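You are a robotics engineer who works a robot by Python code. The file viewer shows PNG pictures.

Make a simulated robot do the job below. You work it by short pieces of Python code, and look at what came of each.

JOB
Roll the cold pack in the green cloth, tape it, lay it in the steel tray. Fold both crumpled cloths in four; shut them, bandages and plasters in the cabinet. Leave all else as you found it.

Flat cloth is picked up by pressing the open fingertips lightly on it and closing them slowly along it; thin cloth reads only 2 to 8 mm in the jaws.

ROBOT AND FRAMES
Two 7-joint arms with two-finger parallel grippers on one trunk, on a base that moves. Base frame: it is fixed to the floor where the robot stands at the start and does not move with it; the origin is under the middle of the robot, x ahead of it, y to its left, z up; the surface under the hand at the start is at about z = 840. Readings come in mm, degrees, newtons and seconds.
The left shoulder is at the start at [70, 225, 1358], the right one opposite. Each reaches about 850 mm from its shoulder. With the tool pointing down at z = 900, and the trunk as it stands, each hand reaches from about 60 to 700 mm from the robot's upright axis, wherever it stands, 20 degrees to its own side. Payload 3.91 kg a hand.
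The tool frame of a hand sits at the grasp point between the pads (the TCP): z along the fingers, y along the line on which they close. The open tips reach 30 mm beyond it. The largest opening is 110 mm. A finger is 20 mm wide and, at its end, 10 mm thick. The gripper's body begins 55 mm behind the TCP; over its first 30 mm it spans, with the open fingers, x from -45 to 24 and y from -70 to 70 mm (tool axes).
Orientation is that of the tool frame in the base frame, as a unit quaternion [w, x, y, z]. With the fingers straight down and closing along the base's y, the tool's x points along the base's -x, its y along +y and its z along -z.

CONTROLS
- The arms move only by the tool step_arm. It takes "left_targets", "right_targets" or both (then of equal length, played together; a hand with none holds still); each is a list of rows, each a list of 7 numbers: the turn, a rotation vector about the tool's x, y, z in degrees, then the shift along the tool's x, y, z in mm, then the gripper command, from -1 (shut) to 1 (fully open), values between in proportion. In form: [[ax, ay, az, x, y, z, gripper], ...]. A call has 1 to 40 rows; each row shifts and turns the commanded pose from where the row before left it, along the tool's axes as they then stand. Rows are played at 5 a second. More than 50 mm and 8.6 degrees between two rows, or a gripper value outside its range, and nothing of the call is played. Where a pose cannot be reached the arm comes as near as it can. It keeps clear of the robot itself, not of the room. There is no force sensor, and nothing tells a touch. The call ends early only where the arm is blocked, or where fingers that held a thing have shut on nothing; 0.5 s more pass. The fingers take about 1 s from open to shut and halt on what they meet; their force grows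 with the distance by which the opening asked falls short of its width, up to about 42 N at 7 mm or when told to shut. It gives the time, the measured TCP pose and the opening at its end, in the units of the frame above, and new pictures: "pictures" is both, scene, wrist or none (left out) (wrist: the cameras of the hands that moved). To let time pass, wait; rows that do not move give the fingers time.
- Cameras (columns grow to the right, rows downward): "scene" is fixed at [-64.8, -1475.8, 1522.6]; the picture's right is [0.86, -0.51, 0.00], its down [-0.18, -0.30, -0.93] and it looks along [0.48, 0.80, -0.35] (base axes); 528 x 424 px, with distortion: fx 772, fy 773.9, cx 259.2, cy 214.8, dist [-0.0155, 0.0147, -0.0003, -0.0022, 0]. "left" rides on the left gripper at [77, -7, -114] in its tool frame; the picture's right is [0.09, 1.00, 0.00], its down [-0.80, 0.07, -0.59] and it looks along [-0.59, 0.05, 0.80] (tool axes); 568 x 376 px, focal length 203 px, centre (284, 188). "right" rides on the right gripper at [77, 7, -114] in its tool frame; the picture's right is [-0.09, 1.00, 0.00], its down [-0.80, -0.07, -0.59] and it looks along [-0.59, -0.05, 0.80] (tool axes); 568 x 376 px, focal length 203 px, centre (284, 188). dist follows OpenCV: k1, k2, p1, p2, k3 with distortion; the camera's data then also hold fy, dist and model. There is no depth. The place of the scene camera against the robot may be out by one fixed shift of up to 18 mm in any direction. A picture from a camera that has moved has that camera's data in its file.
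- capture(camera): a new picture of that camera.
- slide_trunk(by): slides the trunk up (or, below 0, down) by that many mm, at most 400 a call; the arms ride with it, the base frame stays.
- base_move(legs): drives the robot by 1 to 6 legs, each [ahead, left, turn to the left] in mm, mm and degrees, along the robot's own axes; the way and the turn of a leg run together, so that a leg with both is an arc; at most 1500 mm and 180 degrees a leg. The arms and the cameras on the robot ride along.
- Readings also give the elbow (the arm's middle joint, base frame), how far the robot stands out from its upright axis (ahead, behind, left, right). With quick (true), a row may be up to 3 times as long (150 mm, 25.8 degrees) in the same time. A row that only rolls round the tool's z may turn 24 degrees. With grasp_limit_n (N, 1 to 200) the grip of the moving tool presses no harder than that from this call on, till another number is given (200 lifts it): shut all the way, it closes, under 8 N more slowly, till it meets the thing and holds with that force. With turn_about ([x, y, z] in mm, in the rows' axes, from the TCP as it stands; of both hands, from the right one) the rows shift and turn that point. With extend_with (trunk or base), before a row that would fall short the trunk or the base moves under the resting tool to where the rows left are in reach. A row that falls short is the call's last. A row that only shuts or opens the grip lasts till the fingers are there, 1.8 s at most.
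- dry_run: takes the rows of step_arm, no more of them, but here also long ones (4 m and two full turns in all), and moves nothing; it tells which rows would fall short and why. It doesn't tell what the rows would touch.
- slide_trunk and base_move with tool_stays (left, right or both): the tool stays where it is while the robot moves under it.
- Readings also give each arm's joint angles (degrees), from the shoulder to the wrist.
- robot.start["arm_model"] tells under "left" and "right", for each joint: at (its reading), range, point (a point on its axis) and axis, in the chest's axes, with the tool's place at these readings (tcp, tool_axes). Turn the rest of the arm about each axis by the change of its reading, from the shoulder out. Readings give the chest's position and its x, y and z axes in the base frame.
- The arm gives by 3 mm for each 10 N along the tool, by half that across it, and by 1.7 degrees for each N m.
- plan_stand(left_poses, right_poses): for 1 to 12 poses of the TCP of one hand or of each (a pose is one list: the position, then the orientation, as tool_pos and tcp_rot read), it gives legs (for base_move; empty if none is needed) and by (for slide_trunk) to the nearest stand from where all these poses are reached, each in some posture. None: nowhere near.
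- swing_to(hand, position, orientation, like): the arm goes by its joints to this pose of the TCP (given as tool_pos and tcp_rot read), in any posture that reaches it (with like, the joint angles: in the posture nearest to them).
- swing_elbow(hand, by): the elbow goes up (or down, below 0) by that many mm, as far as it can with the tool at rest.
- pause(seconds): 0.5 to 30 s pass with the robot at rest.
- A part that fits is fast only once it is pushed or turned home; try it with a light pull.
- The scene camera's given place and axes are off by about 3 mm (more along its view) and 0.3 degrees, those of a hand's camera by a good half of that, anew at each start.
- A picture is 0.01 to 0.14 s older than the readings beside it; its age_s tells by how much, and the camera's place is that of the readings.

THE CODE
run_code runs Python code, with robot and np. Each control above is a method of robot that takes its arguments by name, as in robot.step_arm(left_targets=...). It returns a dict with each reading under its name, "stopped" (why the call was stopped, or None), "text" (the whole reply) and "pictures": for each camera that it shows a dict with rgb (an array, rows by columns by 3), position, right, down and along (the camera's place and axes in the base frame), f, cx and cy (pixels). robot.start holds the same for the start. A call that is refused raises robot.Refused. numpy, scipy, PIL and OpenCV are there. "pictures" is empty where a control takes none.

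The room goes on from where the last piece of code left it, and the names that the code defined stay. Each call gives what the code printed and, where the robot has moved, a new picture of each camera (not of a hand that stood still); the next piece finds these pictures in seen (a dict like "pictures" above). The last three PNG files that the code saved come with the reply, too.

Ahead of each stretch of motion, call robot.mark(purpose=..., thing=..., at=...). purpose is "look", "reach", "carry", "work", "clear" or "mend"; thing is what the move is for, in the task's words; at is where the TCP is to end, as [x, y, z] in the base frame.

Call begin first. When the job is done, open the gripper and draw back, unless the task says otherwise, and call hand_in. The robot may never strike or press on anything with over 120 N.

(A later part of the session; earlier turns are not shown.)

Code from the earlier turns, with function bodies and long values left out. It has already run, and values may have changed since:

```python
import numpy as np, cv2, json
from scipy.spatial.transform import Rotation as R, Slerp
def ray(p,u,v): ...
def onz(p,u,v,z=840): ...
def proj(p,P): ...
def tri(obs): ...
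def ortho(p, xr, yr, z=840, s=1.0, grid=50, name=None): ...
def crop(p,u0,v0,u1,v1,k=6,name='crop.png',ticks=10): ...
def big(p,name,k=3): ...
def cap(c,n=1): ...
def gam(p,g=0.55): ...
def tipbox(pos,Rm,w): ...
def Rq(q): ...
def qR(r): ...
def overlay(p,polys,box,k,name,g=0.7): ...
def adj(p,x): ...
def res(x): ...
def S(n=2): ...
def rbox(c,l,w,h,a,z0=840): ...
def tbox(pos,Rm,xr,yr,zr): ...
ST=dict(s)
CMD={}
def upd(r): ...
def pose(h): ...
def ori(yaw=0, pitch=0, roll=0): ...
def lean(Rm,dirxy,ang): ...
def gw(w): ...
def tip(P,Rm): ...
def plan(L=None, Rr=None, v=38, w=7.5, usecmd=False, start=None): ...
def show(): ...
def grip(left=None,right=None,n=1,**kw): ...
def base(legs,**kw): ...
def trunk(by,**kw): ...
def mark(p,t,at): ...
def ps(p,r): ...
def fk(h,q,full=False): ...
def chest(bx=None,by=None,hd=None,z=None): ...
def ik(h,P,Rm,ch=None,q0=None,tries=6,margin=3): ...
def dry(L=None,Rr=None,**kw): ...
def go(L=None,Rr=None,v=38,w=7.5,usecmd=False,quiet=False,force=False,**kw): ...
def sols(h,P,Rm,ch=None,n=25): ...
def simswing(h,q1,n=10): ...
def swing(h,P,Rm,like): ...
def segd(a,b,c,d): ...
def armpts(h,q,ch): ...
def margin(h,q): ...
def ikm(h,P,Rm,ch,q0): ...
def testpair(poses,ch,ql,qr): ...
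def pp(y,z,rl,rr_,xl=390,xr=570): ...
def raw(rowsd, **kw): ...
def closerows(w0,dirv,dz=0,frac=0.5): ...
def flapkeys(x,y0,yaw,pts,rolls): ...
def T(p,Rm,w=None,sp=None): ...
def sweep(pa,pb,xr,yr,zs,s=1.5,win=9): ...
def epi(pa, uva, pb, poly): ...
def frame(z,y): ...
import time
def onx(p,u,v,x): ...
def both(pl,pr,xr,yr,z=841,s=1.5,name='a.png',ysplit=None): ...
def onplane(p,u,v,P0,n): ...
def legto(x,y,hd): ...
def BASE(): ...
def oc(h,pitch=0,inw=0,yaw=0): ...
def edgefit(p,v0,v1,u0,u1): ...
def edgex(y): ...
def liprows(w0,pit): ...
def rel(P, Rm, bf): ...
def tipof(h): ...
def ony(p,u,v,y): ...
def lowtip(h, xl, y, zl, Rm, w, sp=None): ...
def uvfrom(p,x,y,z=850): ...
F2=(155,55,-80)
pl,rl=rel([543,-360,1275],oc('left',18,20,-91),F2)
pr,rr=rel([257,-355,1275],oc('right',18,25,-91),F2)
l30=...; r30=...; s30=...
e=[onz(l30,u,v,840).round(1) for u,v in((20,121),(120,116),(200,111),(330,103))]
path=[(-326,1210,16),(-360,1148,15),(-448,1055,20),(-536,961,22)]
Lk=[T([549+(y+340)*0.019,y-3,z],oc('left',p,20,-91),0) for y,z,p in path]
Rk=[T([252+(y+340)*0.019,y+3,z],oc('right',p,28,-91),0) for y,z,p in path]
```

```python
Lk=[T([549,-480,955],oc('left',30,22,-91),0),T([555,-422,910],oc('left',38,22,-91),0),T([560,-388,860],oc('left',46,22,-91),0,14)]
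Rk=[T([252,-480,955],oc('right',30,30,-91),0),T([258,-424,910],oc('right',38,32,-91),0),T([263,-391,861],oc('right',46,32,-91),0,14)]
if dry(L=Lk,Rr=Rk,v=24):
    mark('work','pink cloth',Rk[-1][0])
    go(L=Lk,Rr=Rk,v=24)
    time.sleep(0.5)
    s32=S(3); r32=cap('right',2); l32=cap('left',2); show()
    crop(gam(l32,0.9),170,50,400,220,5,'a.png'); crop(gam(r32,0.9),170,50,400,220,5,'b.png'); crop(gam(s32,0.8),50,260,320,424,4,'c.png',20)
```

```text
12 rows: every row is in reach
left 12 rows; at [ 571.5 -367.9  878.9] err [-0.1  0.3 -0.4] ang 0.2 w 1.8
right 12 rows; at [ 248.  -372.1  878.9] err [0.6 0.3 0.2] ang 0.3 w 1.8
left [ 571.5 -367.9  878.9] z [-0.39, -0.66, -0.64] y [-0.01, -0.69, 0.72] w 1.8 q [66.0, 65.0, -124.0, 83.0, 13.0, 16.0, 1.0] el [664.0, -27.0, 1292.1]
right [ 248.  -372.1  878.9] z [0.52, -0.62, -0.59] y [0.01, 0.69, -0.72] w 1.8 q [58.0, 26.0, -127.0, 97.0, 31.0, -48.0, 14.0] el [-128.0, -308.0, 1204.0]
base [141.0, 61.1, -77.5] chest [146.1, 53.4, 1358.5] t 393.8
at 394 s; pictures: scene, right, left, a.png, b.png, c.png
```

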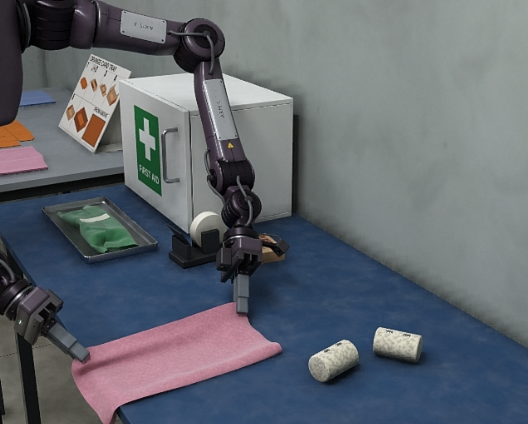

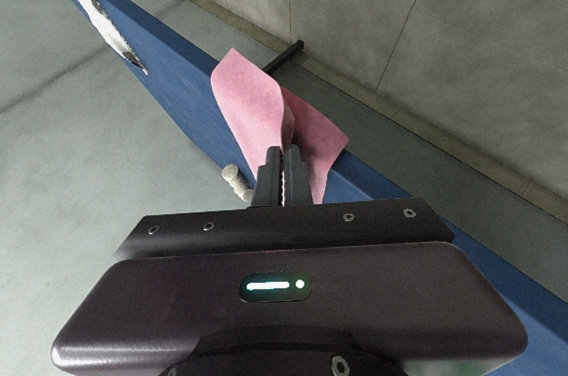

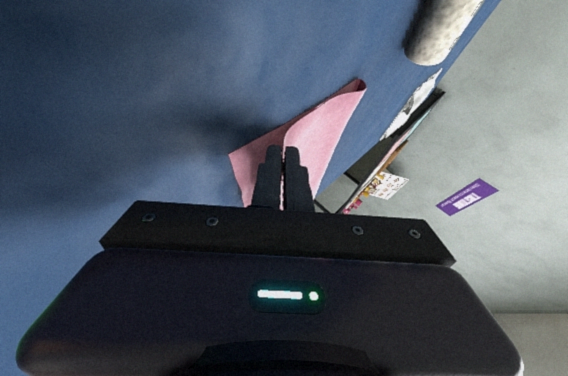

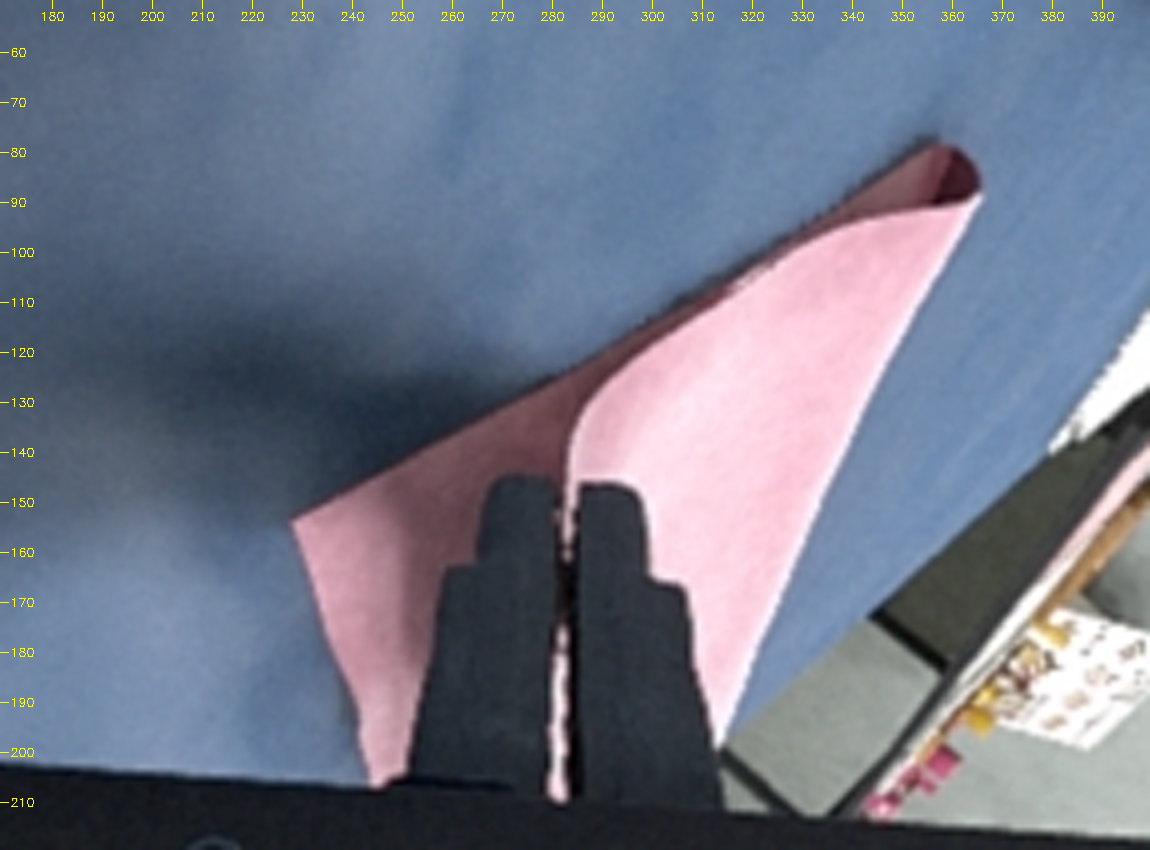

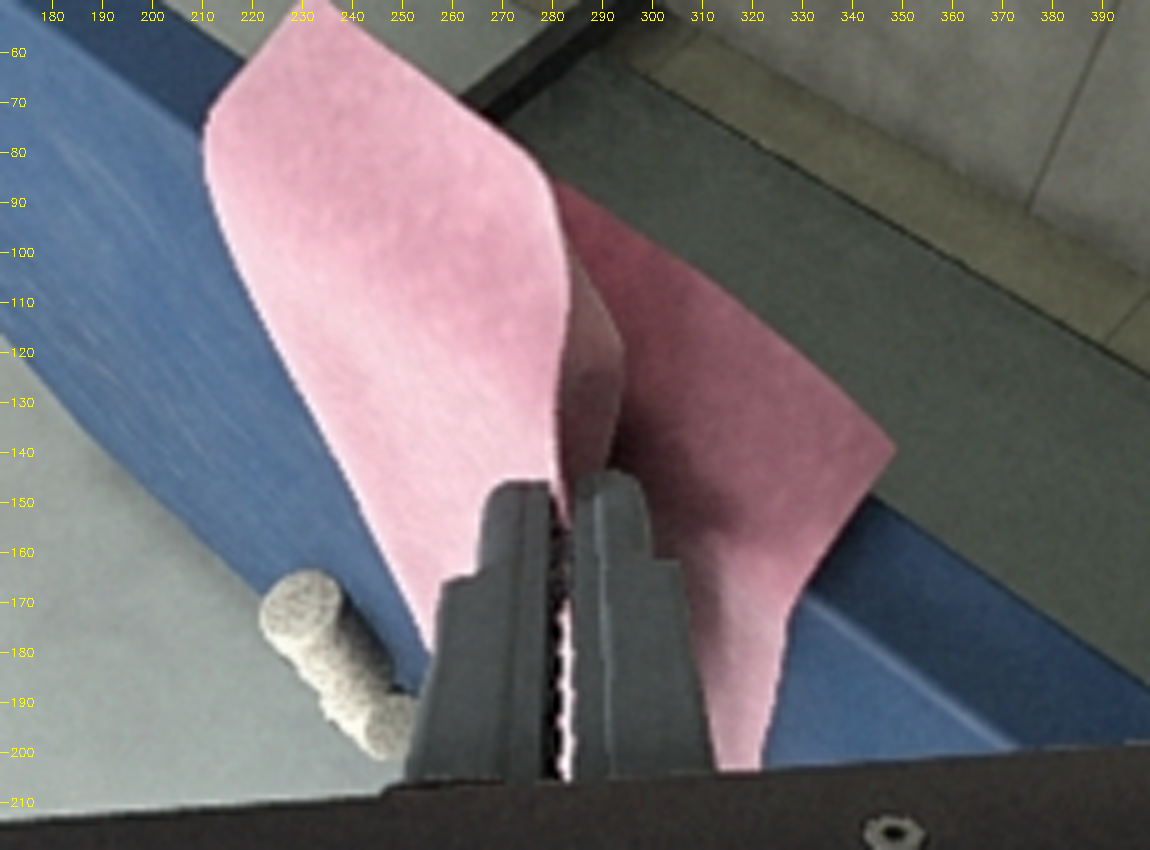

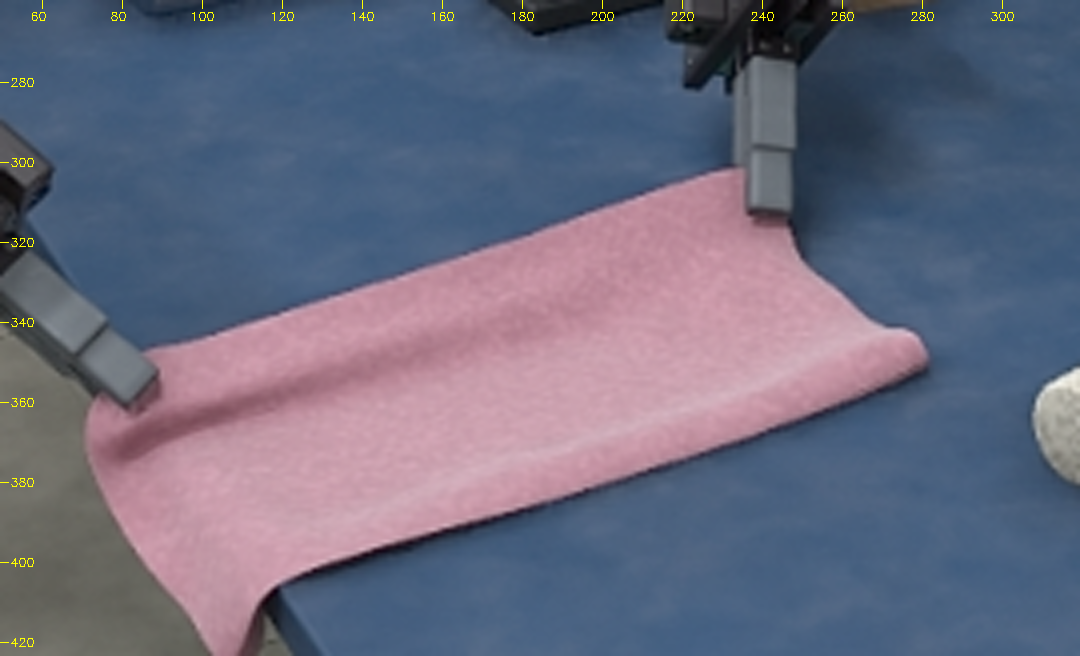

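```python
print(onz(l32,228,153,841),onz(r32,326,180,841))
a=oc('left',46,22,-91); b_=oc('right',46,32,-91)
Lk=[T([560,-388,861],a,14),T([560,-388,862],a,18),T([577,-362,882],a,20,20),T([490,-390,990],oc('left',15,10,-84),40)]
Rk=[T([263,-391,861],b_,14),T([263,-391,861],b_,18),T([238,-364,880],b_,20,20),T([225,-400,990],oc('right',15,10,-84),40)]
if dry(L=Lk,Rr=Rk,v=30):
    mark('clear','pink cloth',Rk[-1][0])
    go(L=Lk,Rr=Rk,v=30)
    time.sleep(0.5)
    s33=S(3); r33=cap('right',3); l33=cap('left',3); show()
    ortho(gam(l33,1.0),(180,620),(-580,-300),843,2.4,50,'a.png'); ortho(gam(r33,1.0),(180,620),(-580,-300),843,2.4,50,'b.png'); crop(gam(s33,0.8),50,260,320,424,4,'c.png',20)
```

```text
[ 577.6 -351.   841. ] [ 297.9 -360.9  841. ]
11 rows: every row is in reach
left 11 rows; at [ 494.3 -381.7 1018.2] err [-0.1  0.2 -0.3] ang 0.3 w 39.9
right 11 rows; at [ 218.6 -392.8 1018.9] err [-0.4  0.1  0.4] ang 0.3 w 39.5
left [ 494.3 -381.7 1018.2] z [-0.14, -0.27, -0.95] y [0.11, -0.96, 0.26] w 39.9 q [93.0, 61.0, -111.0, 105.0, -54.0, -4.0, 35.0] el [660.0, -65.0, 1360.0]
right [ 218.6 -392.8 1018.9] z [0.2, -0.23, -0.95] y [-0.1, 0.96, -0.26] w 39.5 q [63.0, 27.0, -75.0, 104.0, -84.0, -35.0, 74.0] el [-123.0, -327.0, 1237.0]
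base [141.0, 61.1, -77.5] chest [145.8, 51.9, 1357.9] t 396.6
at 397 s; pictures: scene, right, left, a.png, b.png, c.png
```

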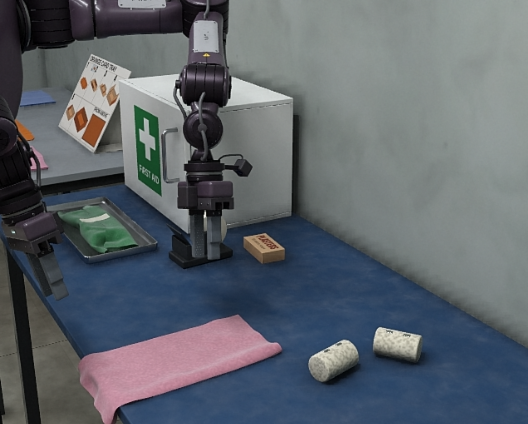

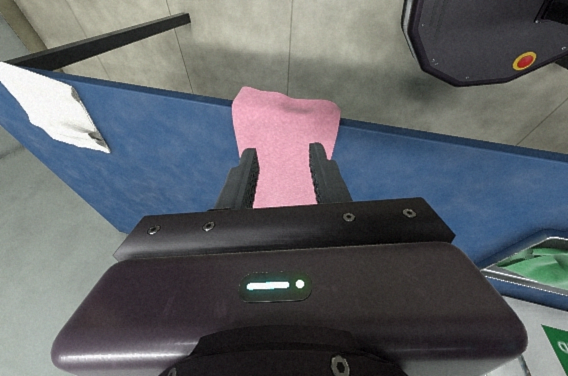

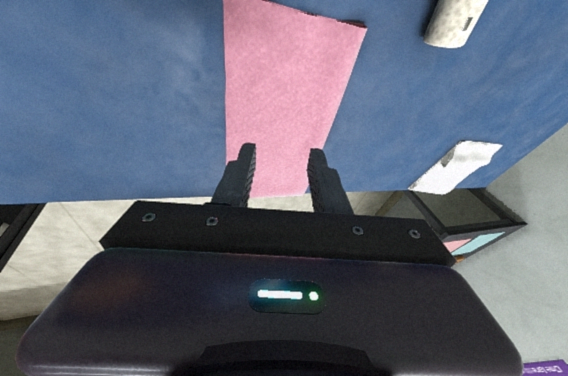

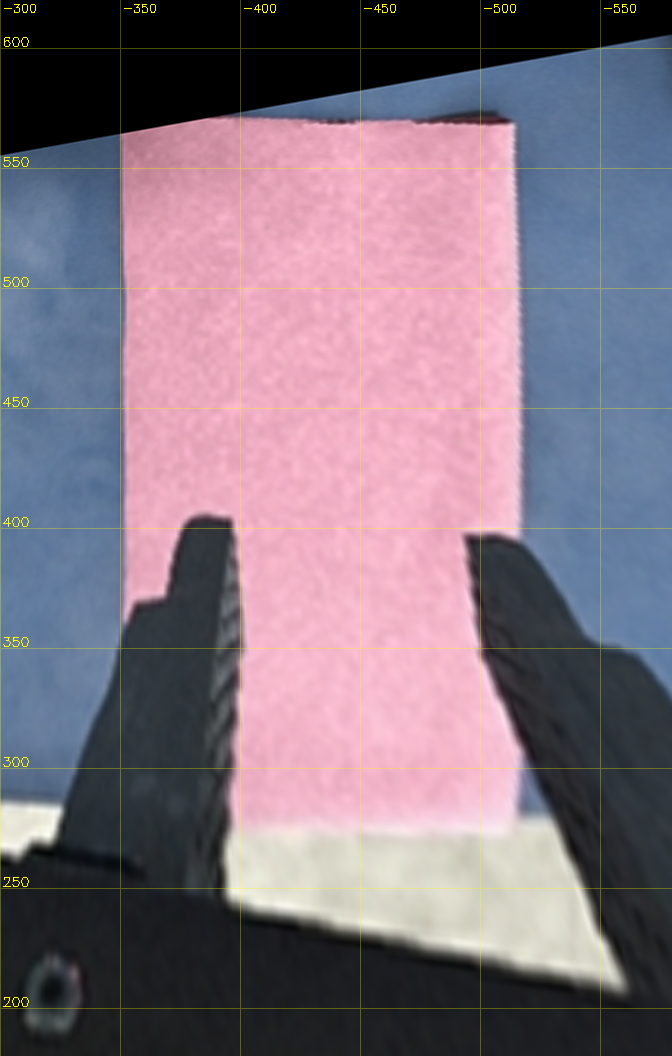

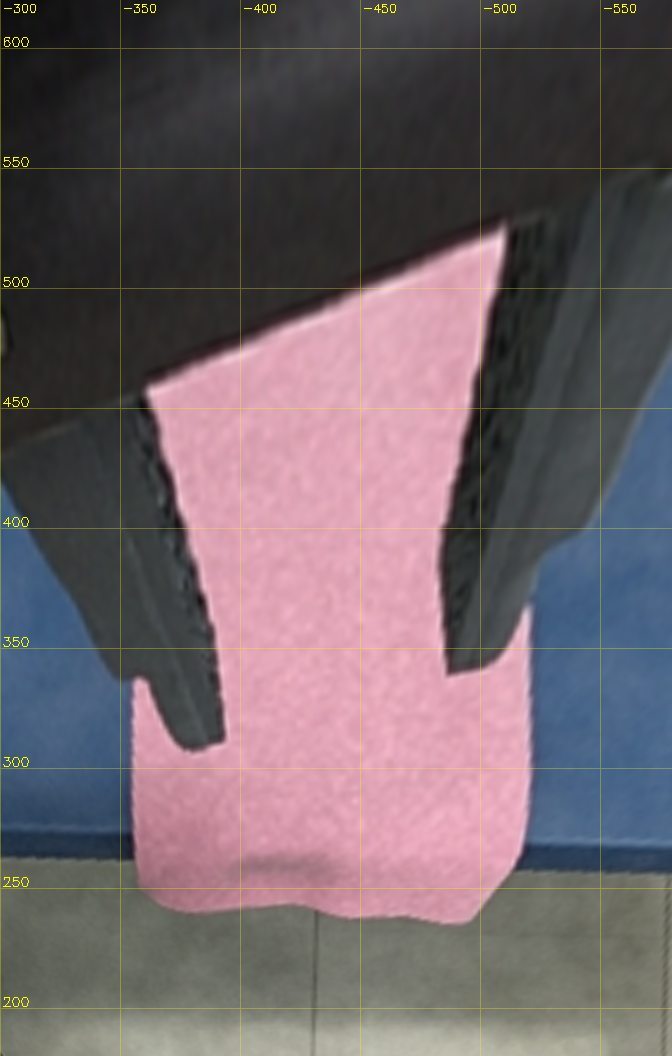

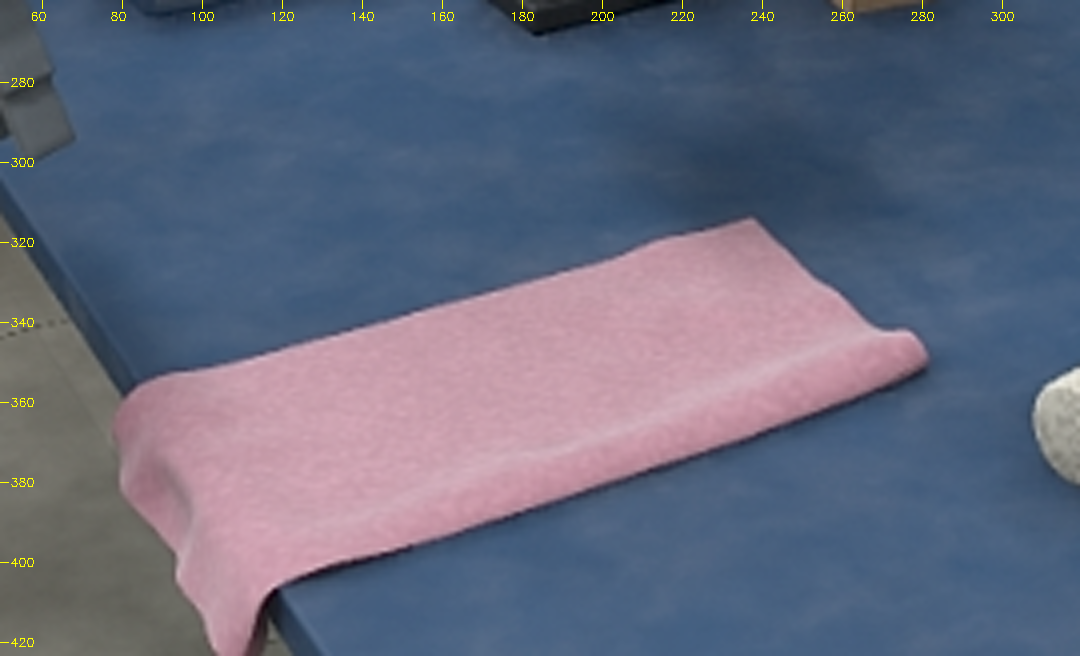

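```python
Cb=(40,150,0)
pl,rl=rel([410,250,1120],ori(-170,30,-10),Cb); pr,rr=rel([450,-5,985],ori(175,0),Cb)
print(pl,pr)
Lk=[T(pl,rl,50)]; Rk=[T(pr,rr,30)]
if dry(L=Lk,Rr=Rk):
    mark('reach','steel tray',[450,-5,1015])
    go(L=Lk,Rr=Rk)
    lg=legto(*Cb); print(lg); base([lg]); CMD['left']=pose('left'); CMD['right']=pose('right')
    s34=S(3); r34=cap('right',3); l34=cap('left',3)
    big(gam(l34,1.0),'a.png',2); big(gam(r34,1.0),'b.png',2)
```

```text
[ 318.7 -278.5 1120. ] [  78.4 -372.7  985. ]
15 rows: left hand would fall short: row 12, 13, 14, 15 (row 12: joint 4, 5 at its end (1 is at the shoulder); short by 6.0 mm and 2.0 degrees; the last pose is in reach with the trunk moved by -200.0 mm; with extend_with the robot looks for a place from which the rows are in reach)
at 397 s; pictures: scene
```

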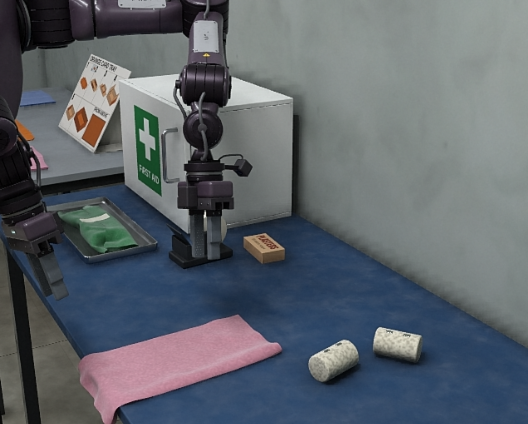

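```python
Cb=(20,150,0)
pl,rl=rel([465,250,1090],ori(-175,18,-10),Cb); pr,rr=rel([460,-5,985],ori(175,0),Cb)
Lk=[T(pl,rl,50)]; Rk=[T(pr,rr,30)]
if dry(L=Lk,Rr=Rk):
    mark('reach','steel tray',[460,-5,1015])
    go(L=Lk,Rr=Rk)
    lg=legto(*Cb); print(lg); base([lg]); CMD['left']=pose('left'); CMD['right']=pose('right')
    s34=S(3); r34=cap('right',3); l34=cap('left',3)
    big(gam(l34,1.0),'a.png',2); big(gam(r34,1.0),'b.png',2)
```

```text
15 rows: every row is in reach
left 15 rows; at [ 337.4 -341.2 1118.6] err [-0.4  0.4  0.5] ang 0.3 w 48.6
right 15 rows; at [  84.5 -402.6 1014.3] err [-0.4 -0.6 -0.7] ang 0.5 w 30.4
[-162.0876179909335, -6.920661705338485, 77.5]
None
left [ 447.6  263.6 1118.2] z [0.31, -0.16, -0.94] y [0.11, -0.97, 0.2] w 48.6 q [108.0, 45.0, -107.0, 127.0, -66.0, -9.0, -3.0] el [293.0, 578.0, 1422.0]
right [ 460.5    3.3 1014.4] z [0.01, -0.0, -1.0] y [-0.06, -1.0, 0.0] w 30.4 q [93.0, 40.0, -110.0, 108.0, -72.0, -3.0, -18.0] el [343.0, -246.0, 1367.0]
base [18.3, 143.2, 1.7] chest [24.8, 147.1, 1359.0] t 403.9
at 404 s; pictures: scene, right, left, a.png, b.png
```

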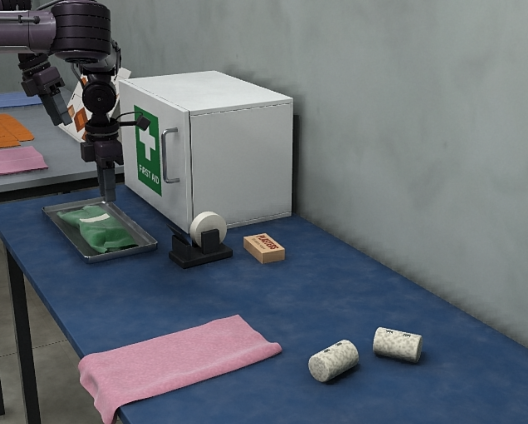

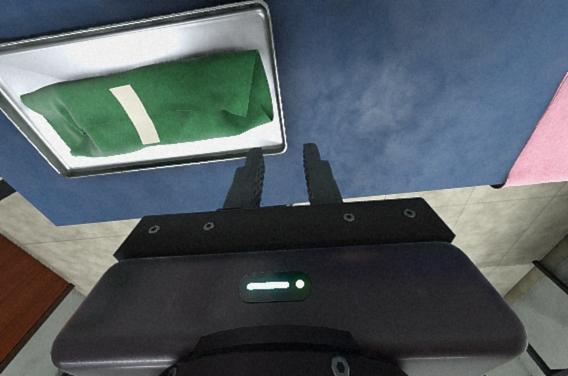

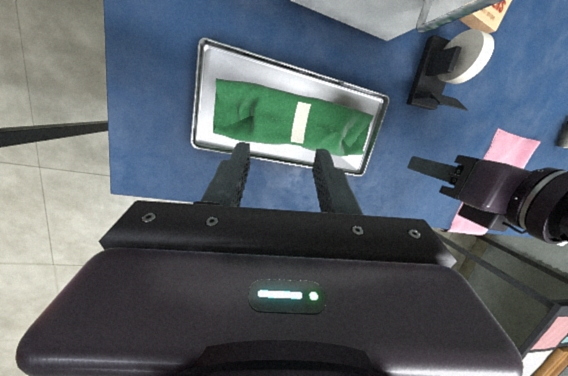

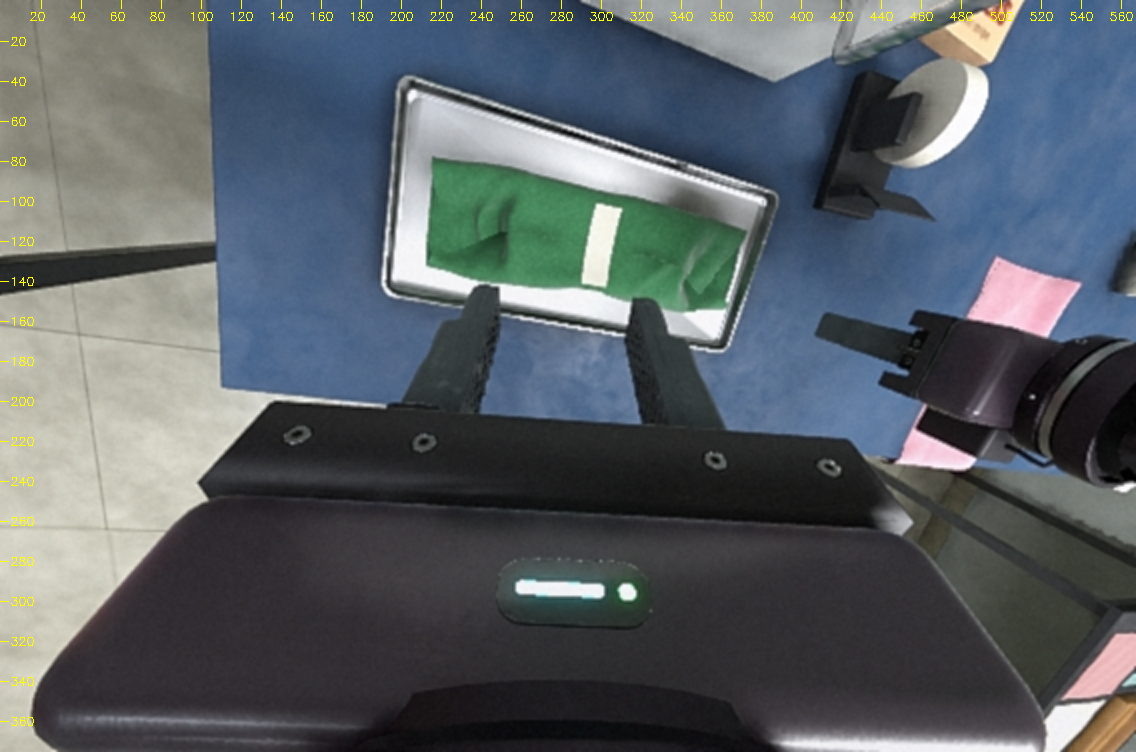

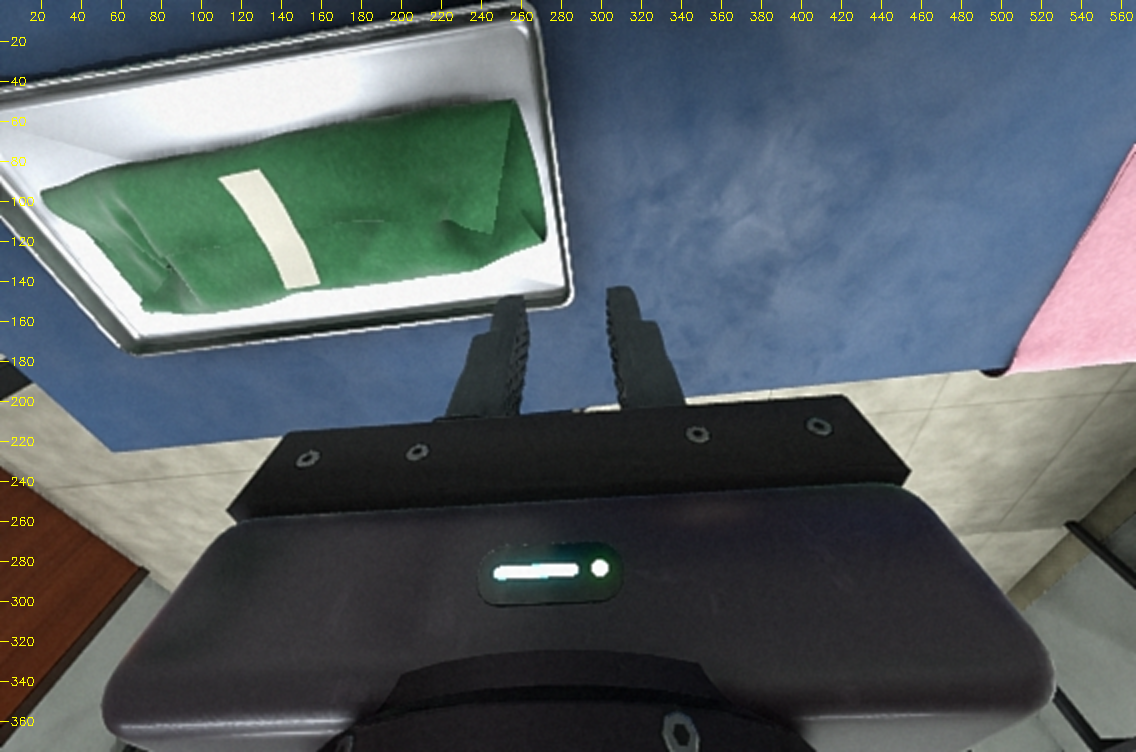

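```python
ortho(gam(r34,1.2),(370,610),(-30,390),858,2.5,50,'a.png'); crop(gam(s34,0.9),110,70,230,240,6,'b.png'); crop(gam(l34,0.8),290,0,510,60,5,'c.png')
```

```text
at 404 s; pictures: a.png, b.png, c.png
```

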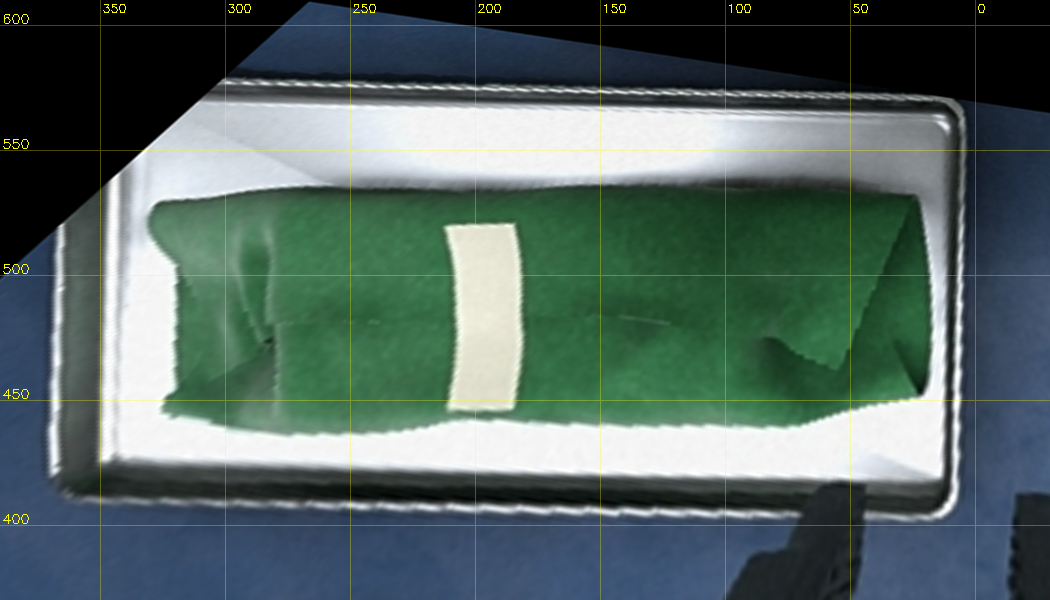

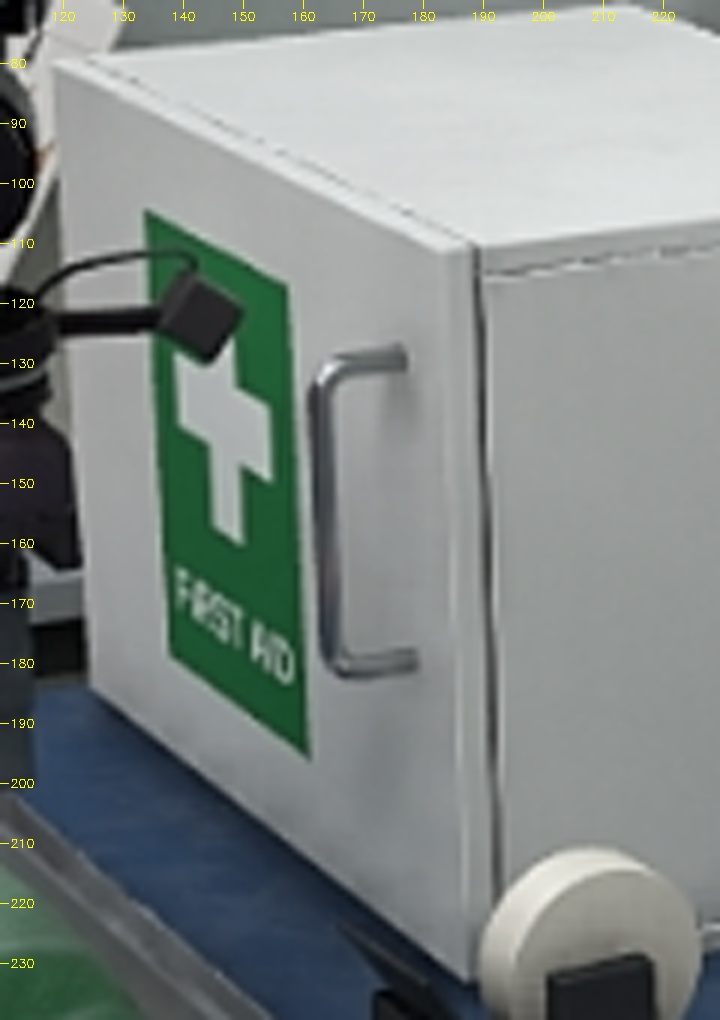

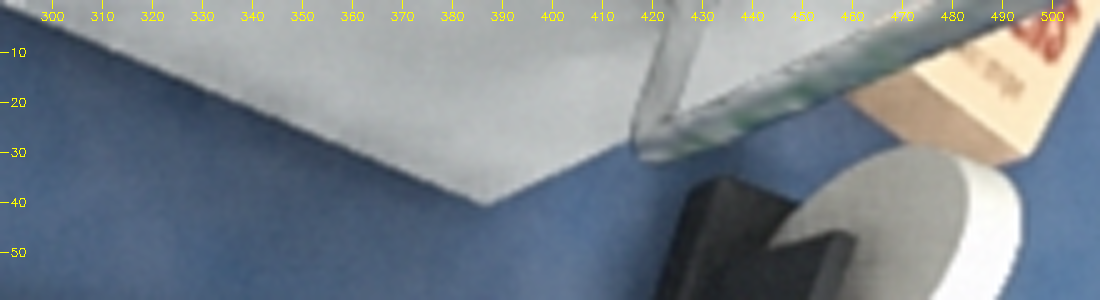

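```python
print('door corner',tri([(s34,187.5,233),(l34,386.5,41)]))
print('handle low bend',tri([(s34,165.3,179),(l34,420.5,27.5)]))
print('handle low, r30',tri([(s34,165.3,179),(r30,466,179)]),'top',tri([(s34,163.5,133),(r30,478,227)]))
print('bar',epi(s34,(164.5,165),l34,[(420.5,27.5),(450,16),(485,0)]))
print('door top R',onx(s34,183.5,111.5,672),'bottom L',onx(s34,124.5,184,680),'top L',onx(s34,118.5,80,680))
print('handle feet',onx(s34,176.5,128.5,673),onx(s34,178.5,179.5,673))
print('tray',[onz(l34,*uv,858).round(1).tolist() for uv in [(200,37),(387,96),(362,175),(190,147)]])
crop(gam(r30,1),430,140,568,300,6,'a.png')
```

```text
door corner (array([661.9,  41.9, 846.9]), [array([ 0.1, -0.1]), array([-0.2,  0.2])])
handle low bend (array([630.7,  82.2, 974.3]), [array([ 0.3, -0.3]), array([-0.7,  0.8])])
handle low, r30 (array([612.6,  47.1, 984. ]), [array([-0.7,  1.1]), array([-0.4,  1.1])]) top (array([ 631.6,   75.5, 1092.7]), [array([ 1.2, -3.8]), array([ 0.4, -3.6])])
bar (array([ 629.8,   82.5, 1007.4]), np.float64(0.3))
door top R [ 672.    59.  1131.3] bottom L [680.  479.3 839.6] top L [ 680.   469.5 1134. ]
handle feet [ 673.   102.1 1082.8] [673.  103.5 959.1]
tray [[579.8, 362.3, 858.0], [571.6, 11.7, 858.0], [405.8, 10.7, 858.0], [411.1, 368.5, 858.0]]
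at 404 s; pictures: a.png
```

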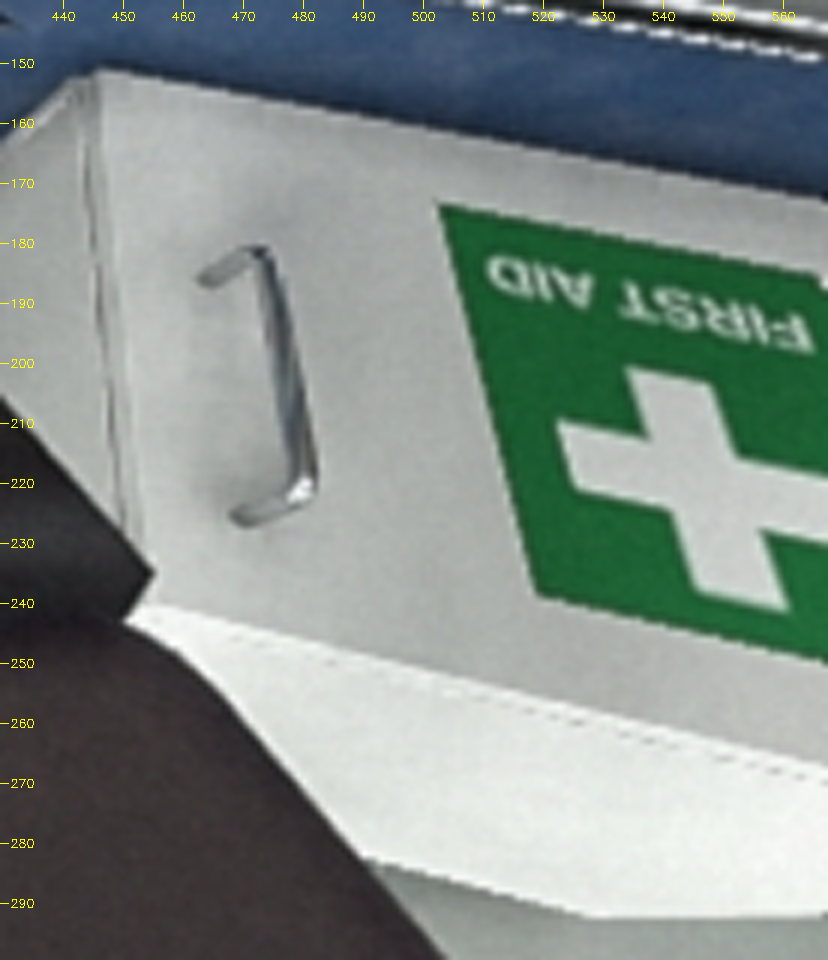

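```python
def hd_(head,pit): # closing level, camera above
    return R.from_euler('z',head,degrees=True)*ori(-180,pit)
BAR=np.array([630,82.,1035]); HG=np.array([677,456.,0])
def doorkey(th,head,pit,w,back=0,sp=None,hg=None):
    hg=HG if hg is None else hg
    b=R.from_euler('z',-th,degrees=True).apply(BAR-hg)+hg; Rm=hd_(head,pit); u=np.array([np.cos(np.radians(head)),np.sin(np.radians(head)),0])
    return T(b+u*12-Rm.apply([0,0,back]),Rm,w,sp)
oT=ori(89,15)
Rk=[T([402,72,900],oT,22),T([408,72,850],oT,22,14)]
for head,pit in((-12,45),(-20,40),(-15,35)):
    Lk=[doorkey(0,head,pit,36,130),doorkey(0,head,pit,36,60)]
    print(head,pit); dry(L=Lk+[doorkey(0,head,pit,36,0)]+[doorkey(t,head-t*0.7,pit,0) for t in(30,60,90,105)],v=48,w=8.3)
dry(Rr=Rk+[T([318,-233,850],oT,0)])
print(onz(s34,0,178,840),onz(s34,120,163,840))
```

```text
-12 45
26 rows: left hand would fall short: row 25, 26 (row 25: joint 1, 7 at its end (1 is at the shoulder); short by 42.0 mm and 5.0 degrees; another posture of the arm reaches the last pose; with extend_with the robot looks for a place from which the rows are in reach)
-20 40
26 rows: left hand would fall short: row 24, 25, 26 (row 24: joint 1, 7 at its end (1 is at the shoulder); short by 15.0 mm and 2.0 degrees; another posture of the arm reaches the last pose; with extend_with the robot looks for a place from which the rows are in reach)
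-15 35
25 rows: left hand would fall short: row 24, 25 (row 24: joint 1, 7 at its end (1 is at the shoulder); short by 27.0 mm and 3.0 degrees; another posture of the arm reaches the last pose; with extend_with the robot looks for a place from which the rows are in reach)
28 rows: every row is in reach
[395.  719.8 840. ] [744.  674.6 840. ]
at 404 s; pictures: scene
```

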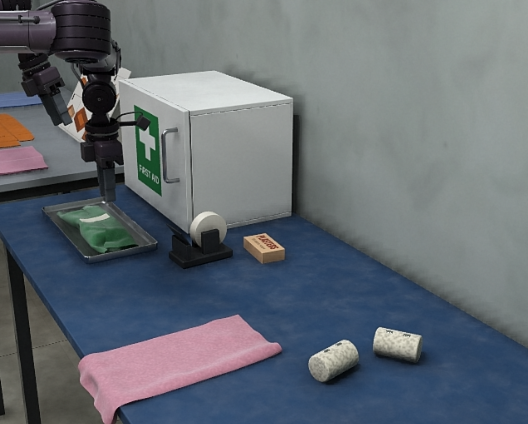

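```python
mark('reach','steel tray',Rk[-1][0])
go(Rr=Rk)
r35=cap('right',2); crop(gam(r35,0.9),200,80,380,220,6,'a.png')
```

```text
right 19 rows; at [399.7  72.3 879.1] err [-0.5  0.3  0.1] ang 0.3 w 21.7
at 408 s; pictures: scene, right, a.png
```

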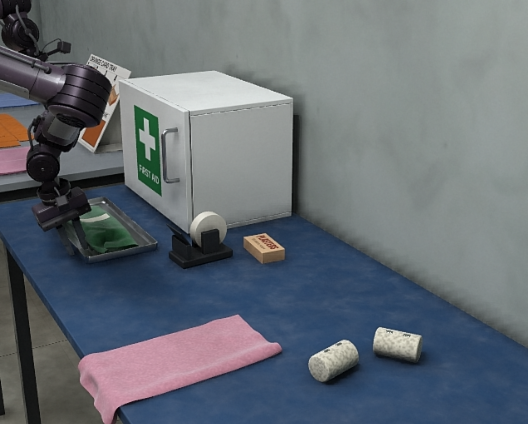

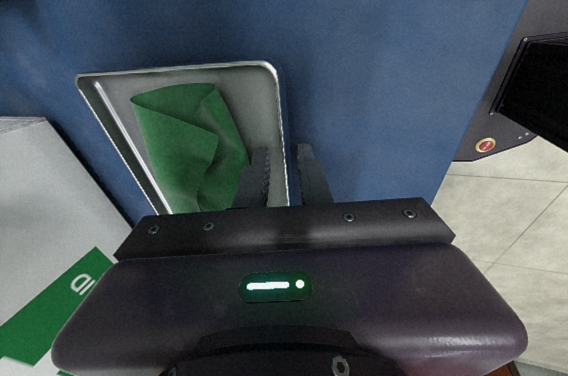

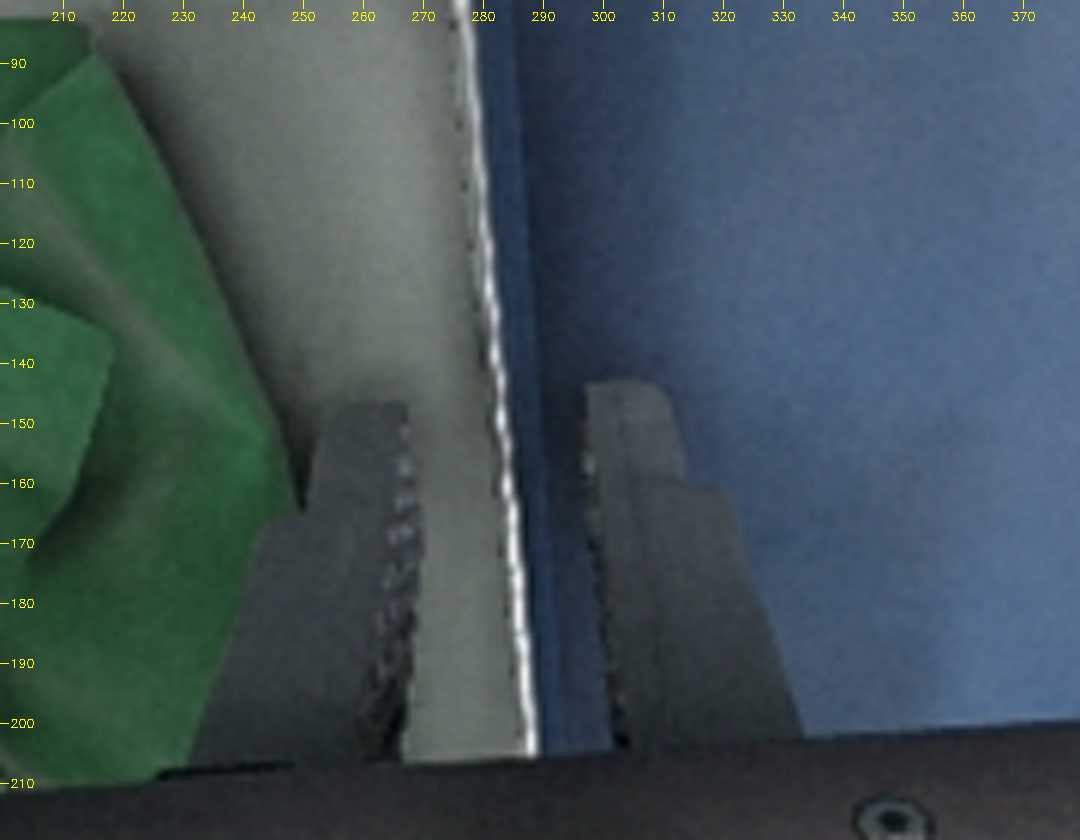

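```python
grip(right=0,grasp_limit_n=35); print(ST['right_grip_width'],pose('right')[0])
r35b=cap('right',1)
mark('carry','steel tray',tip([318,-233,850],oT))
go(L=[doorkey(0,-12,45,36,150),doorkey(0,-12,45,36,70)],Rr=[T([363,-80,850.5],oT,0),T([318,-233,850.5],oT,0)],v=24)
r36=cap('right',2); l36=cap('left',2); s36=S()
crop(gam(l36,1.2),180,40,400,220,5,'a.png')
```

```text
grip 48.6 4.9 None
4.9 [399.6  72.1 879.3]
left 16 rows; at [ 573.2   94.7 1105.5] err [ 0.6  0.5 -0.2] ang 0.3 w 36.8
right 16 rows; at [ 309.6 -231.3  880.8] err [-0.6  1.7  1.3] ang 0.5 w 4.5
at 414 s; pictures: scene, right, left, a.png
```

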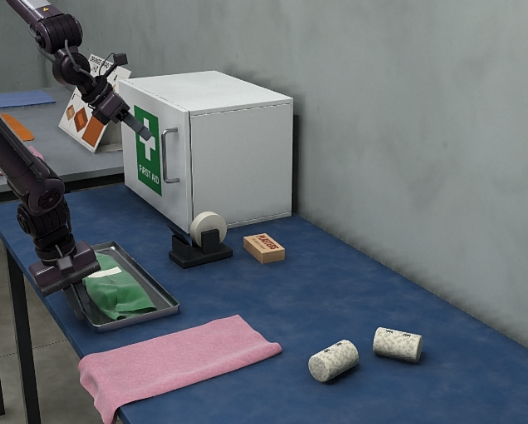

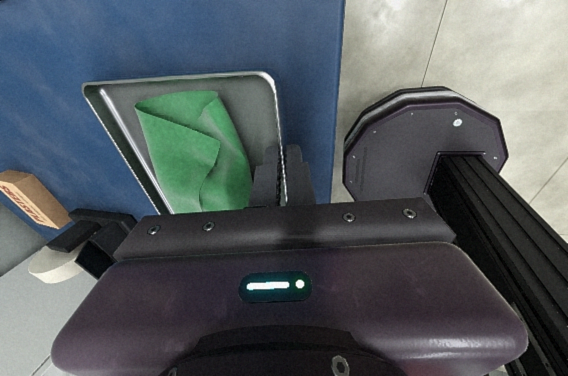

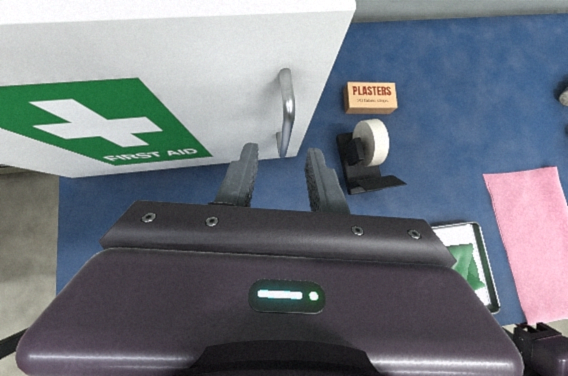

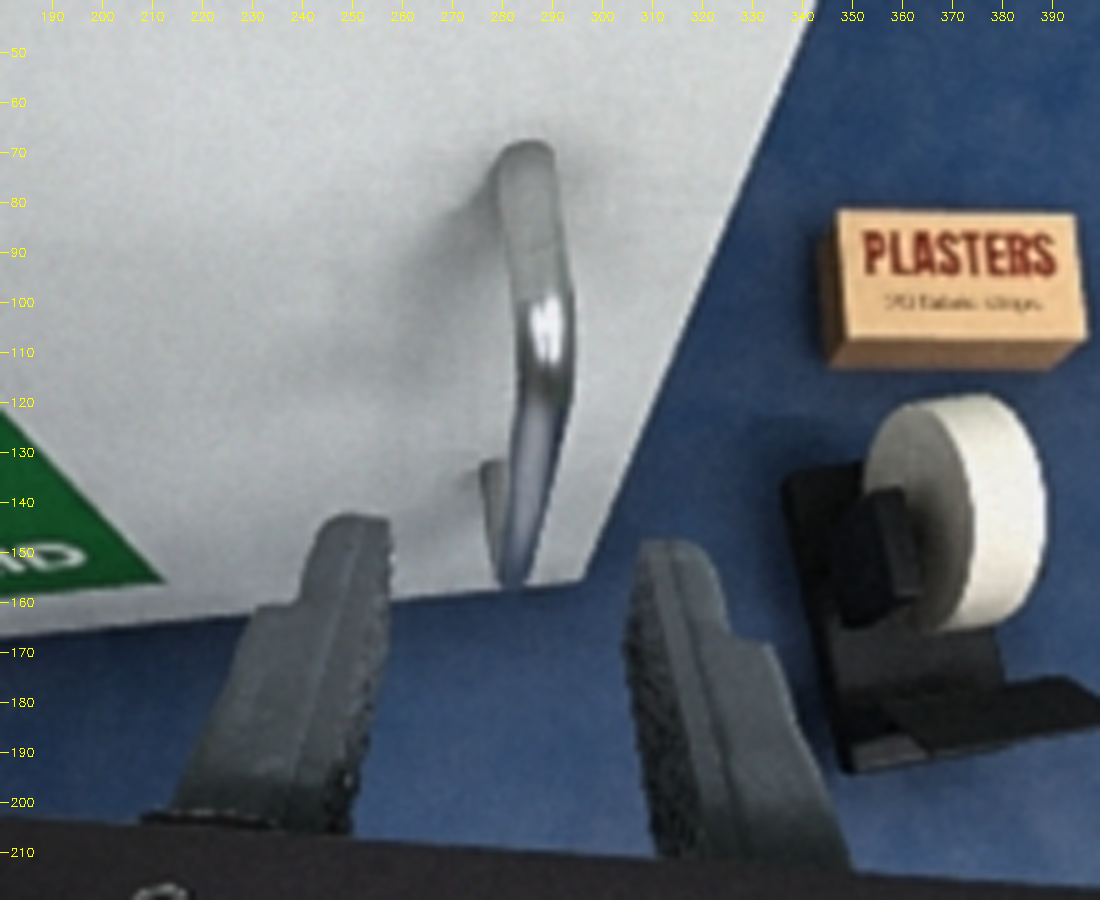

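```python
print(proj(l36,[[630,82,972],[630,82,1035],[630,82,1082]]).round(1).tolist())
print(tri([(l36,288.5,110),(s36,163.5,133)]),tri([(l36,282.5,154),(s36,165.3,179)]))
print('tray',[onz(s36,*uv,858).round().tolist() for uv in [(114,241),(181,307),(97,329)]])
BAR=np.array([630,81.,1035])
mark('reach','cabinet',doorkey(0,-12,45,36)[0])
go(L=[doorkey(0,-12,45,36,50),doorkey(0,-12,45,34,30),doorkey(0,-12,45,32,0,16)],Rr=[T([318,-233,850.5],oT,14),T([317,-233,853],oT,20),T([330,-240,985],ori(89,8),40)],v=30)
l37=cap('left',2); crop(gam(l37,1.2),200,80,380,220,6,'a.png')
```

```text
[[281.3, 155.3], [284.1, 137.5], [287.5, 115.7]]
(array([ 632.3,   81.2, 1083.5]), [array([-0.3,  2.1]), array([ 0.6, -0.4])]) (array([630. ,  80.7, 974.5]), [array([-0.1,  0.6]), array([ 0.3, -0.1])])
tray [[488.0, 61.0, 858.0], [478.0, -305.0, 858.0], [315.0, -302.0, 858.0]]
left 8 rows; at [ 620.9   83.2 1055.9] err [-0.1  0.3 -0.3] ang 0.4 w 33.6
right 8 rows; at [ 324.9 -239.6 1012.7] err [-0.9  0.4 -2. ] ang 0.7 w 40.2
at 417 s; pictures: scene, right, left, a.png
```

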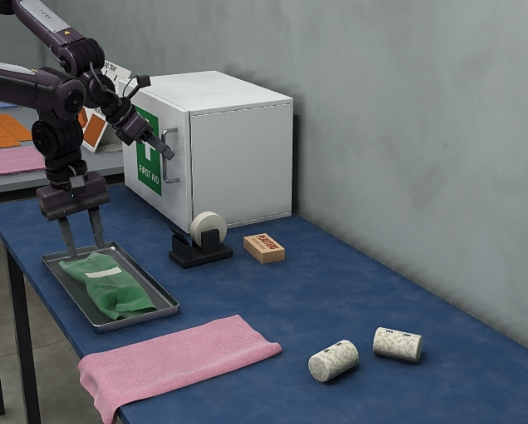

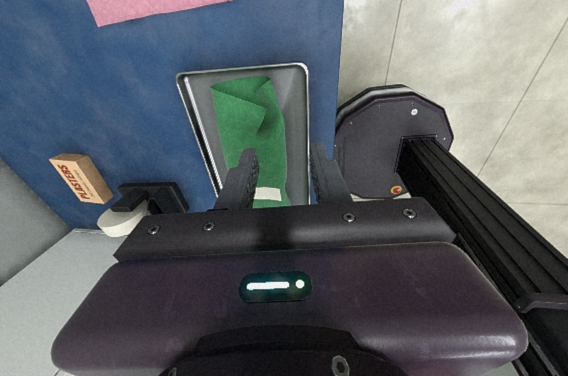

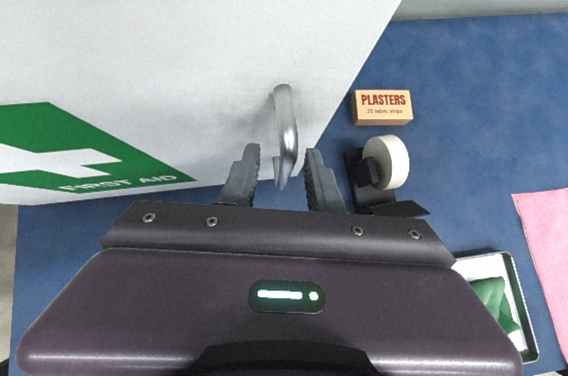

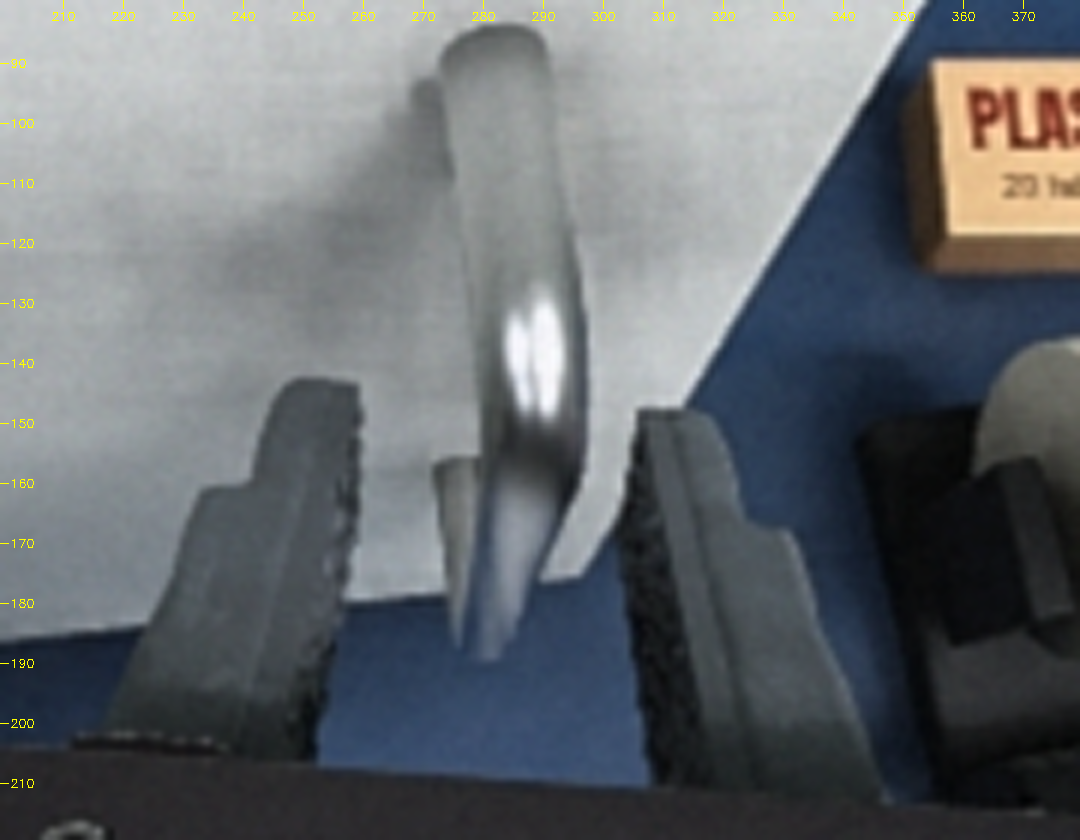

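```python
grip(left=0,grasp_limit_n=200); print(pose('left')[0]-CMD['left'][0])
mark('work','cabinet',doorkey(25,-30,45,0)[0])
go(L=[doorkey(3,-14,45,0,0,6),doorkey(10,-19,45,0,0,16),doorkey(25,-30,45,0,0,20)],usecmd=True)
s38=S(); l38=cap('left',2); crop(gam(s38,0.9),30,40,310,280,4,'a.png',20)
```

```text
grip 9.8 40.2 None
[ 0.2 -1.6 -0.2]
left 13 rows; at [ 464.9  137.7 1056. ] err [-3.  -2.9 -0.2] ang 0.7 w 9.8
at 420 s; pictures: scene, left, a.png
```

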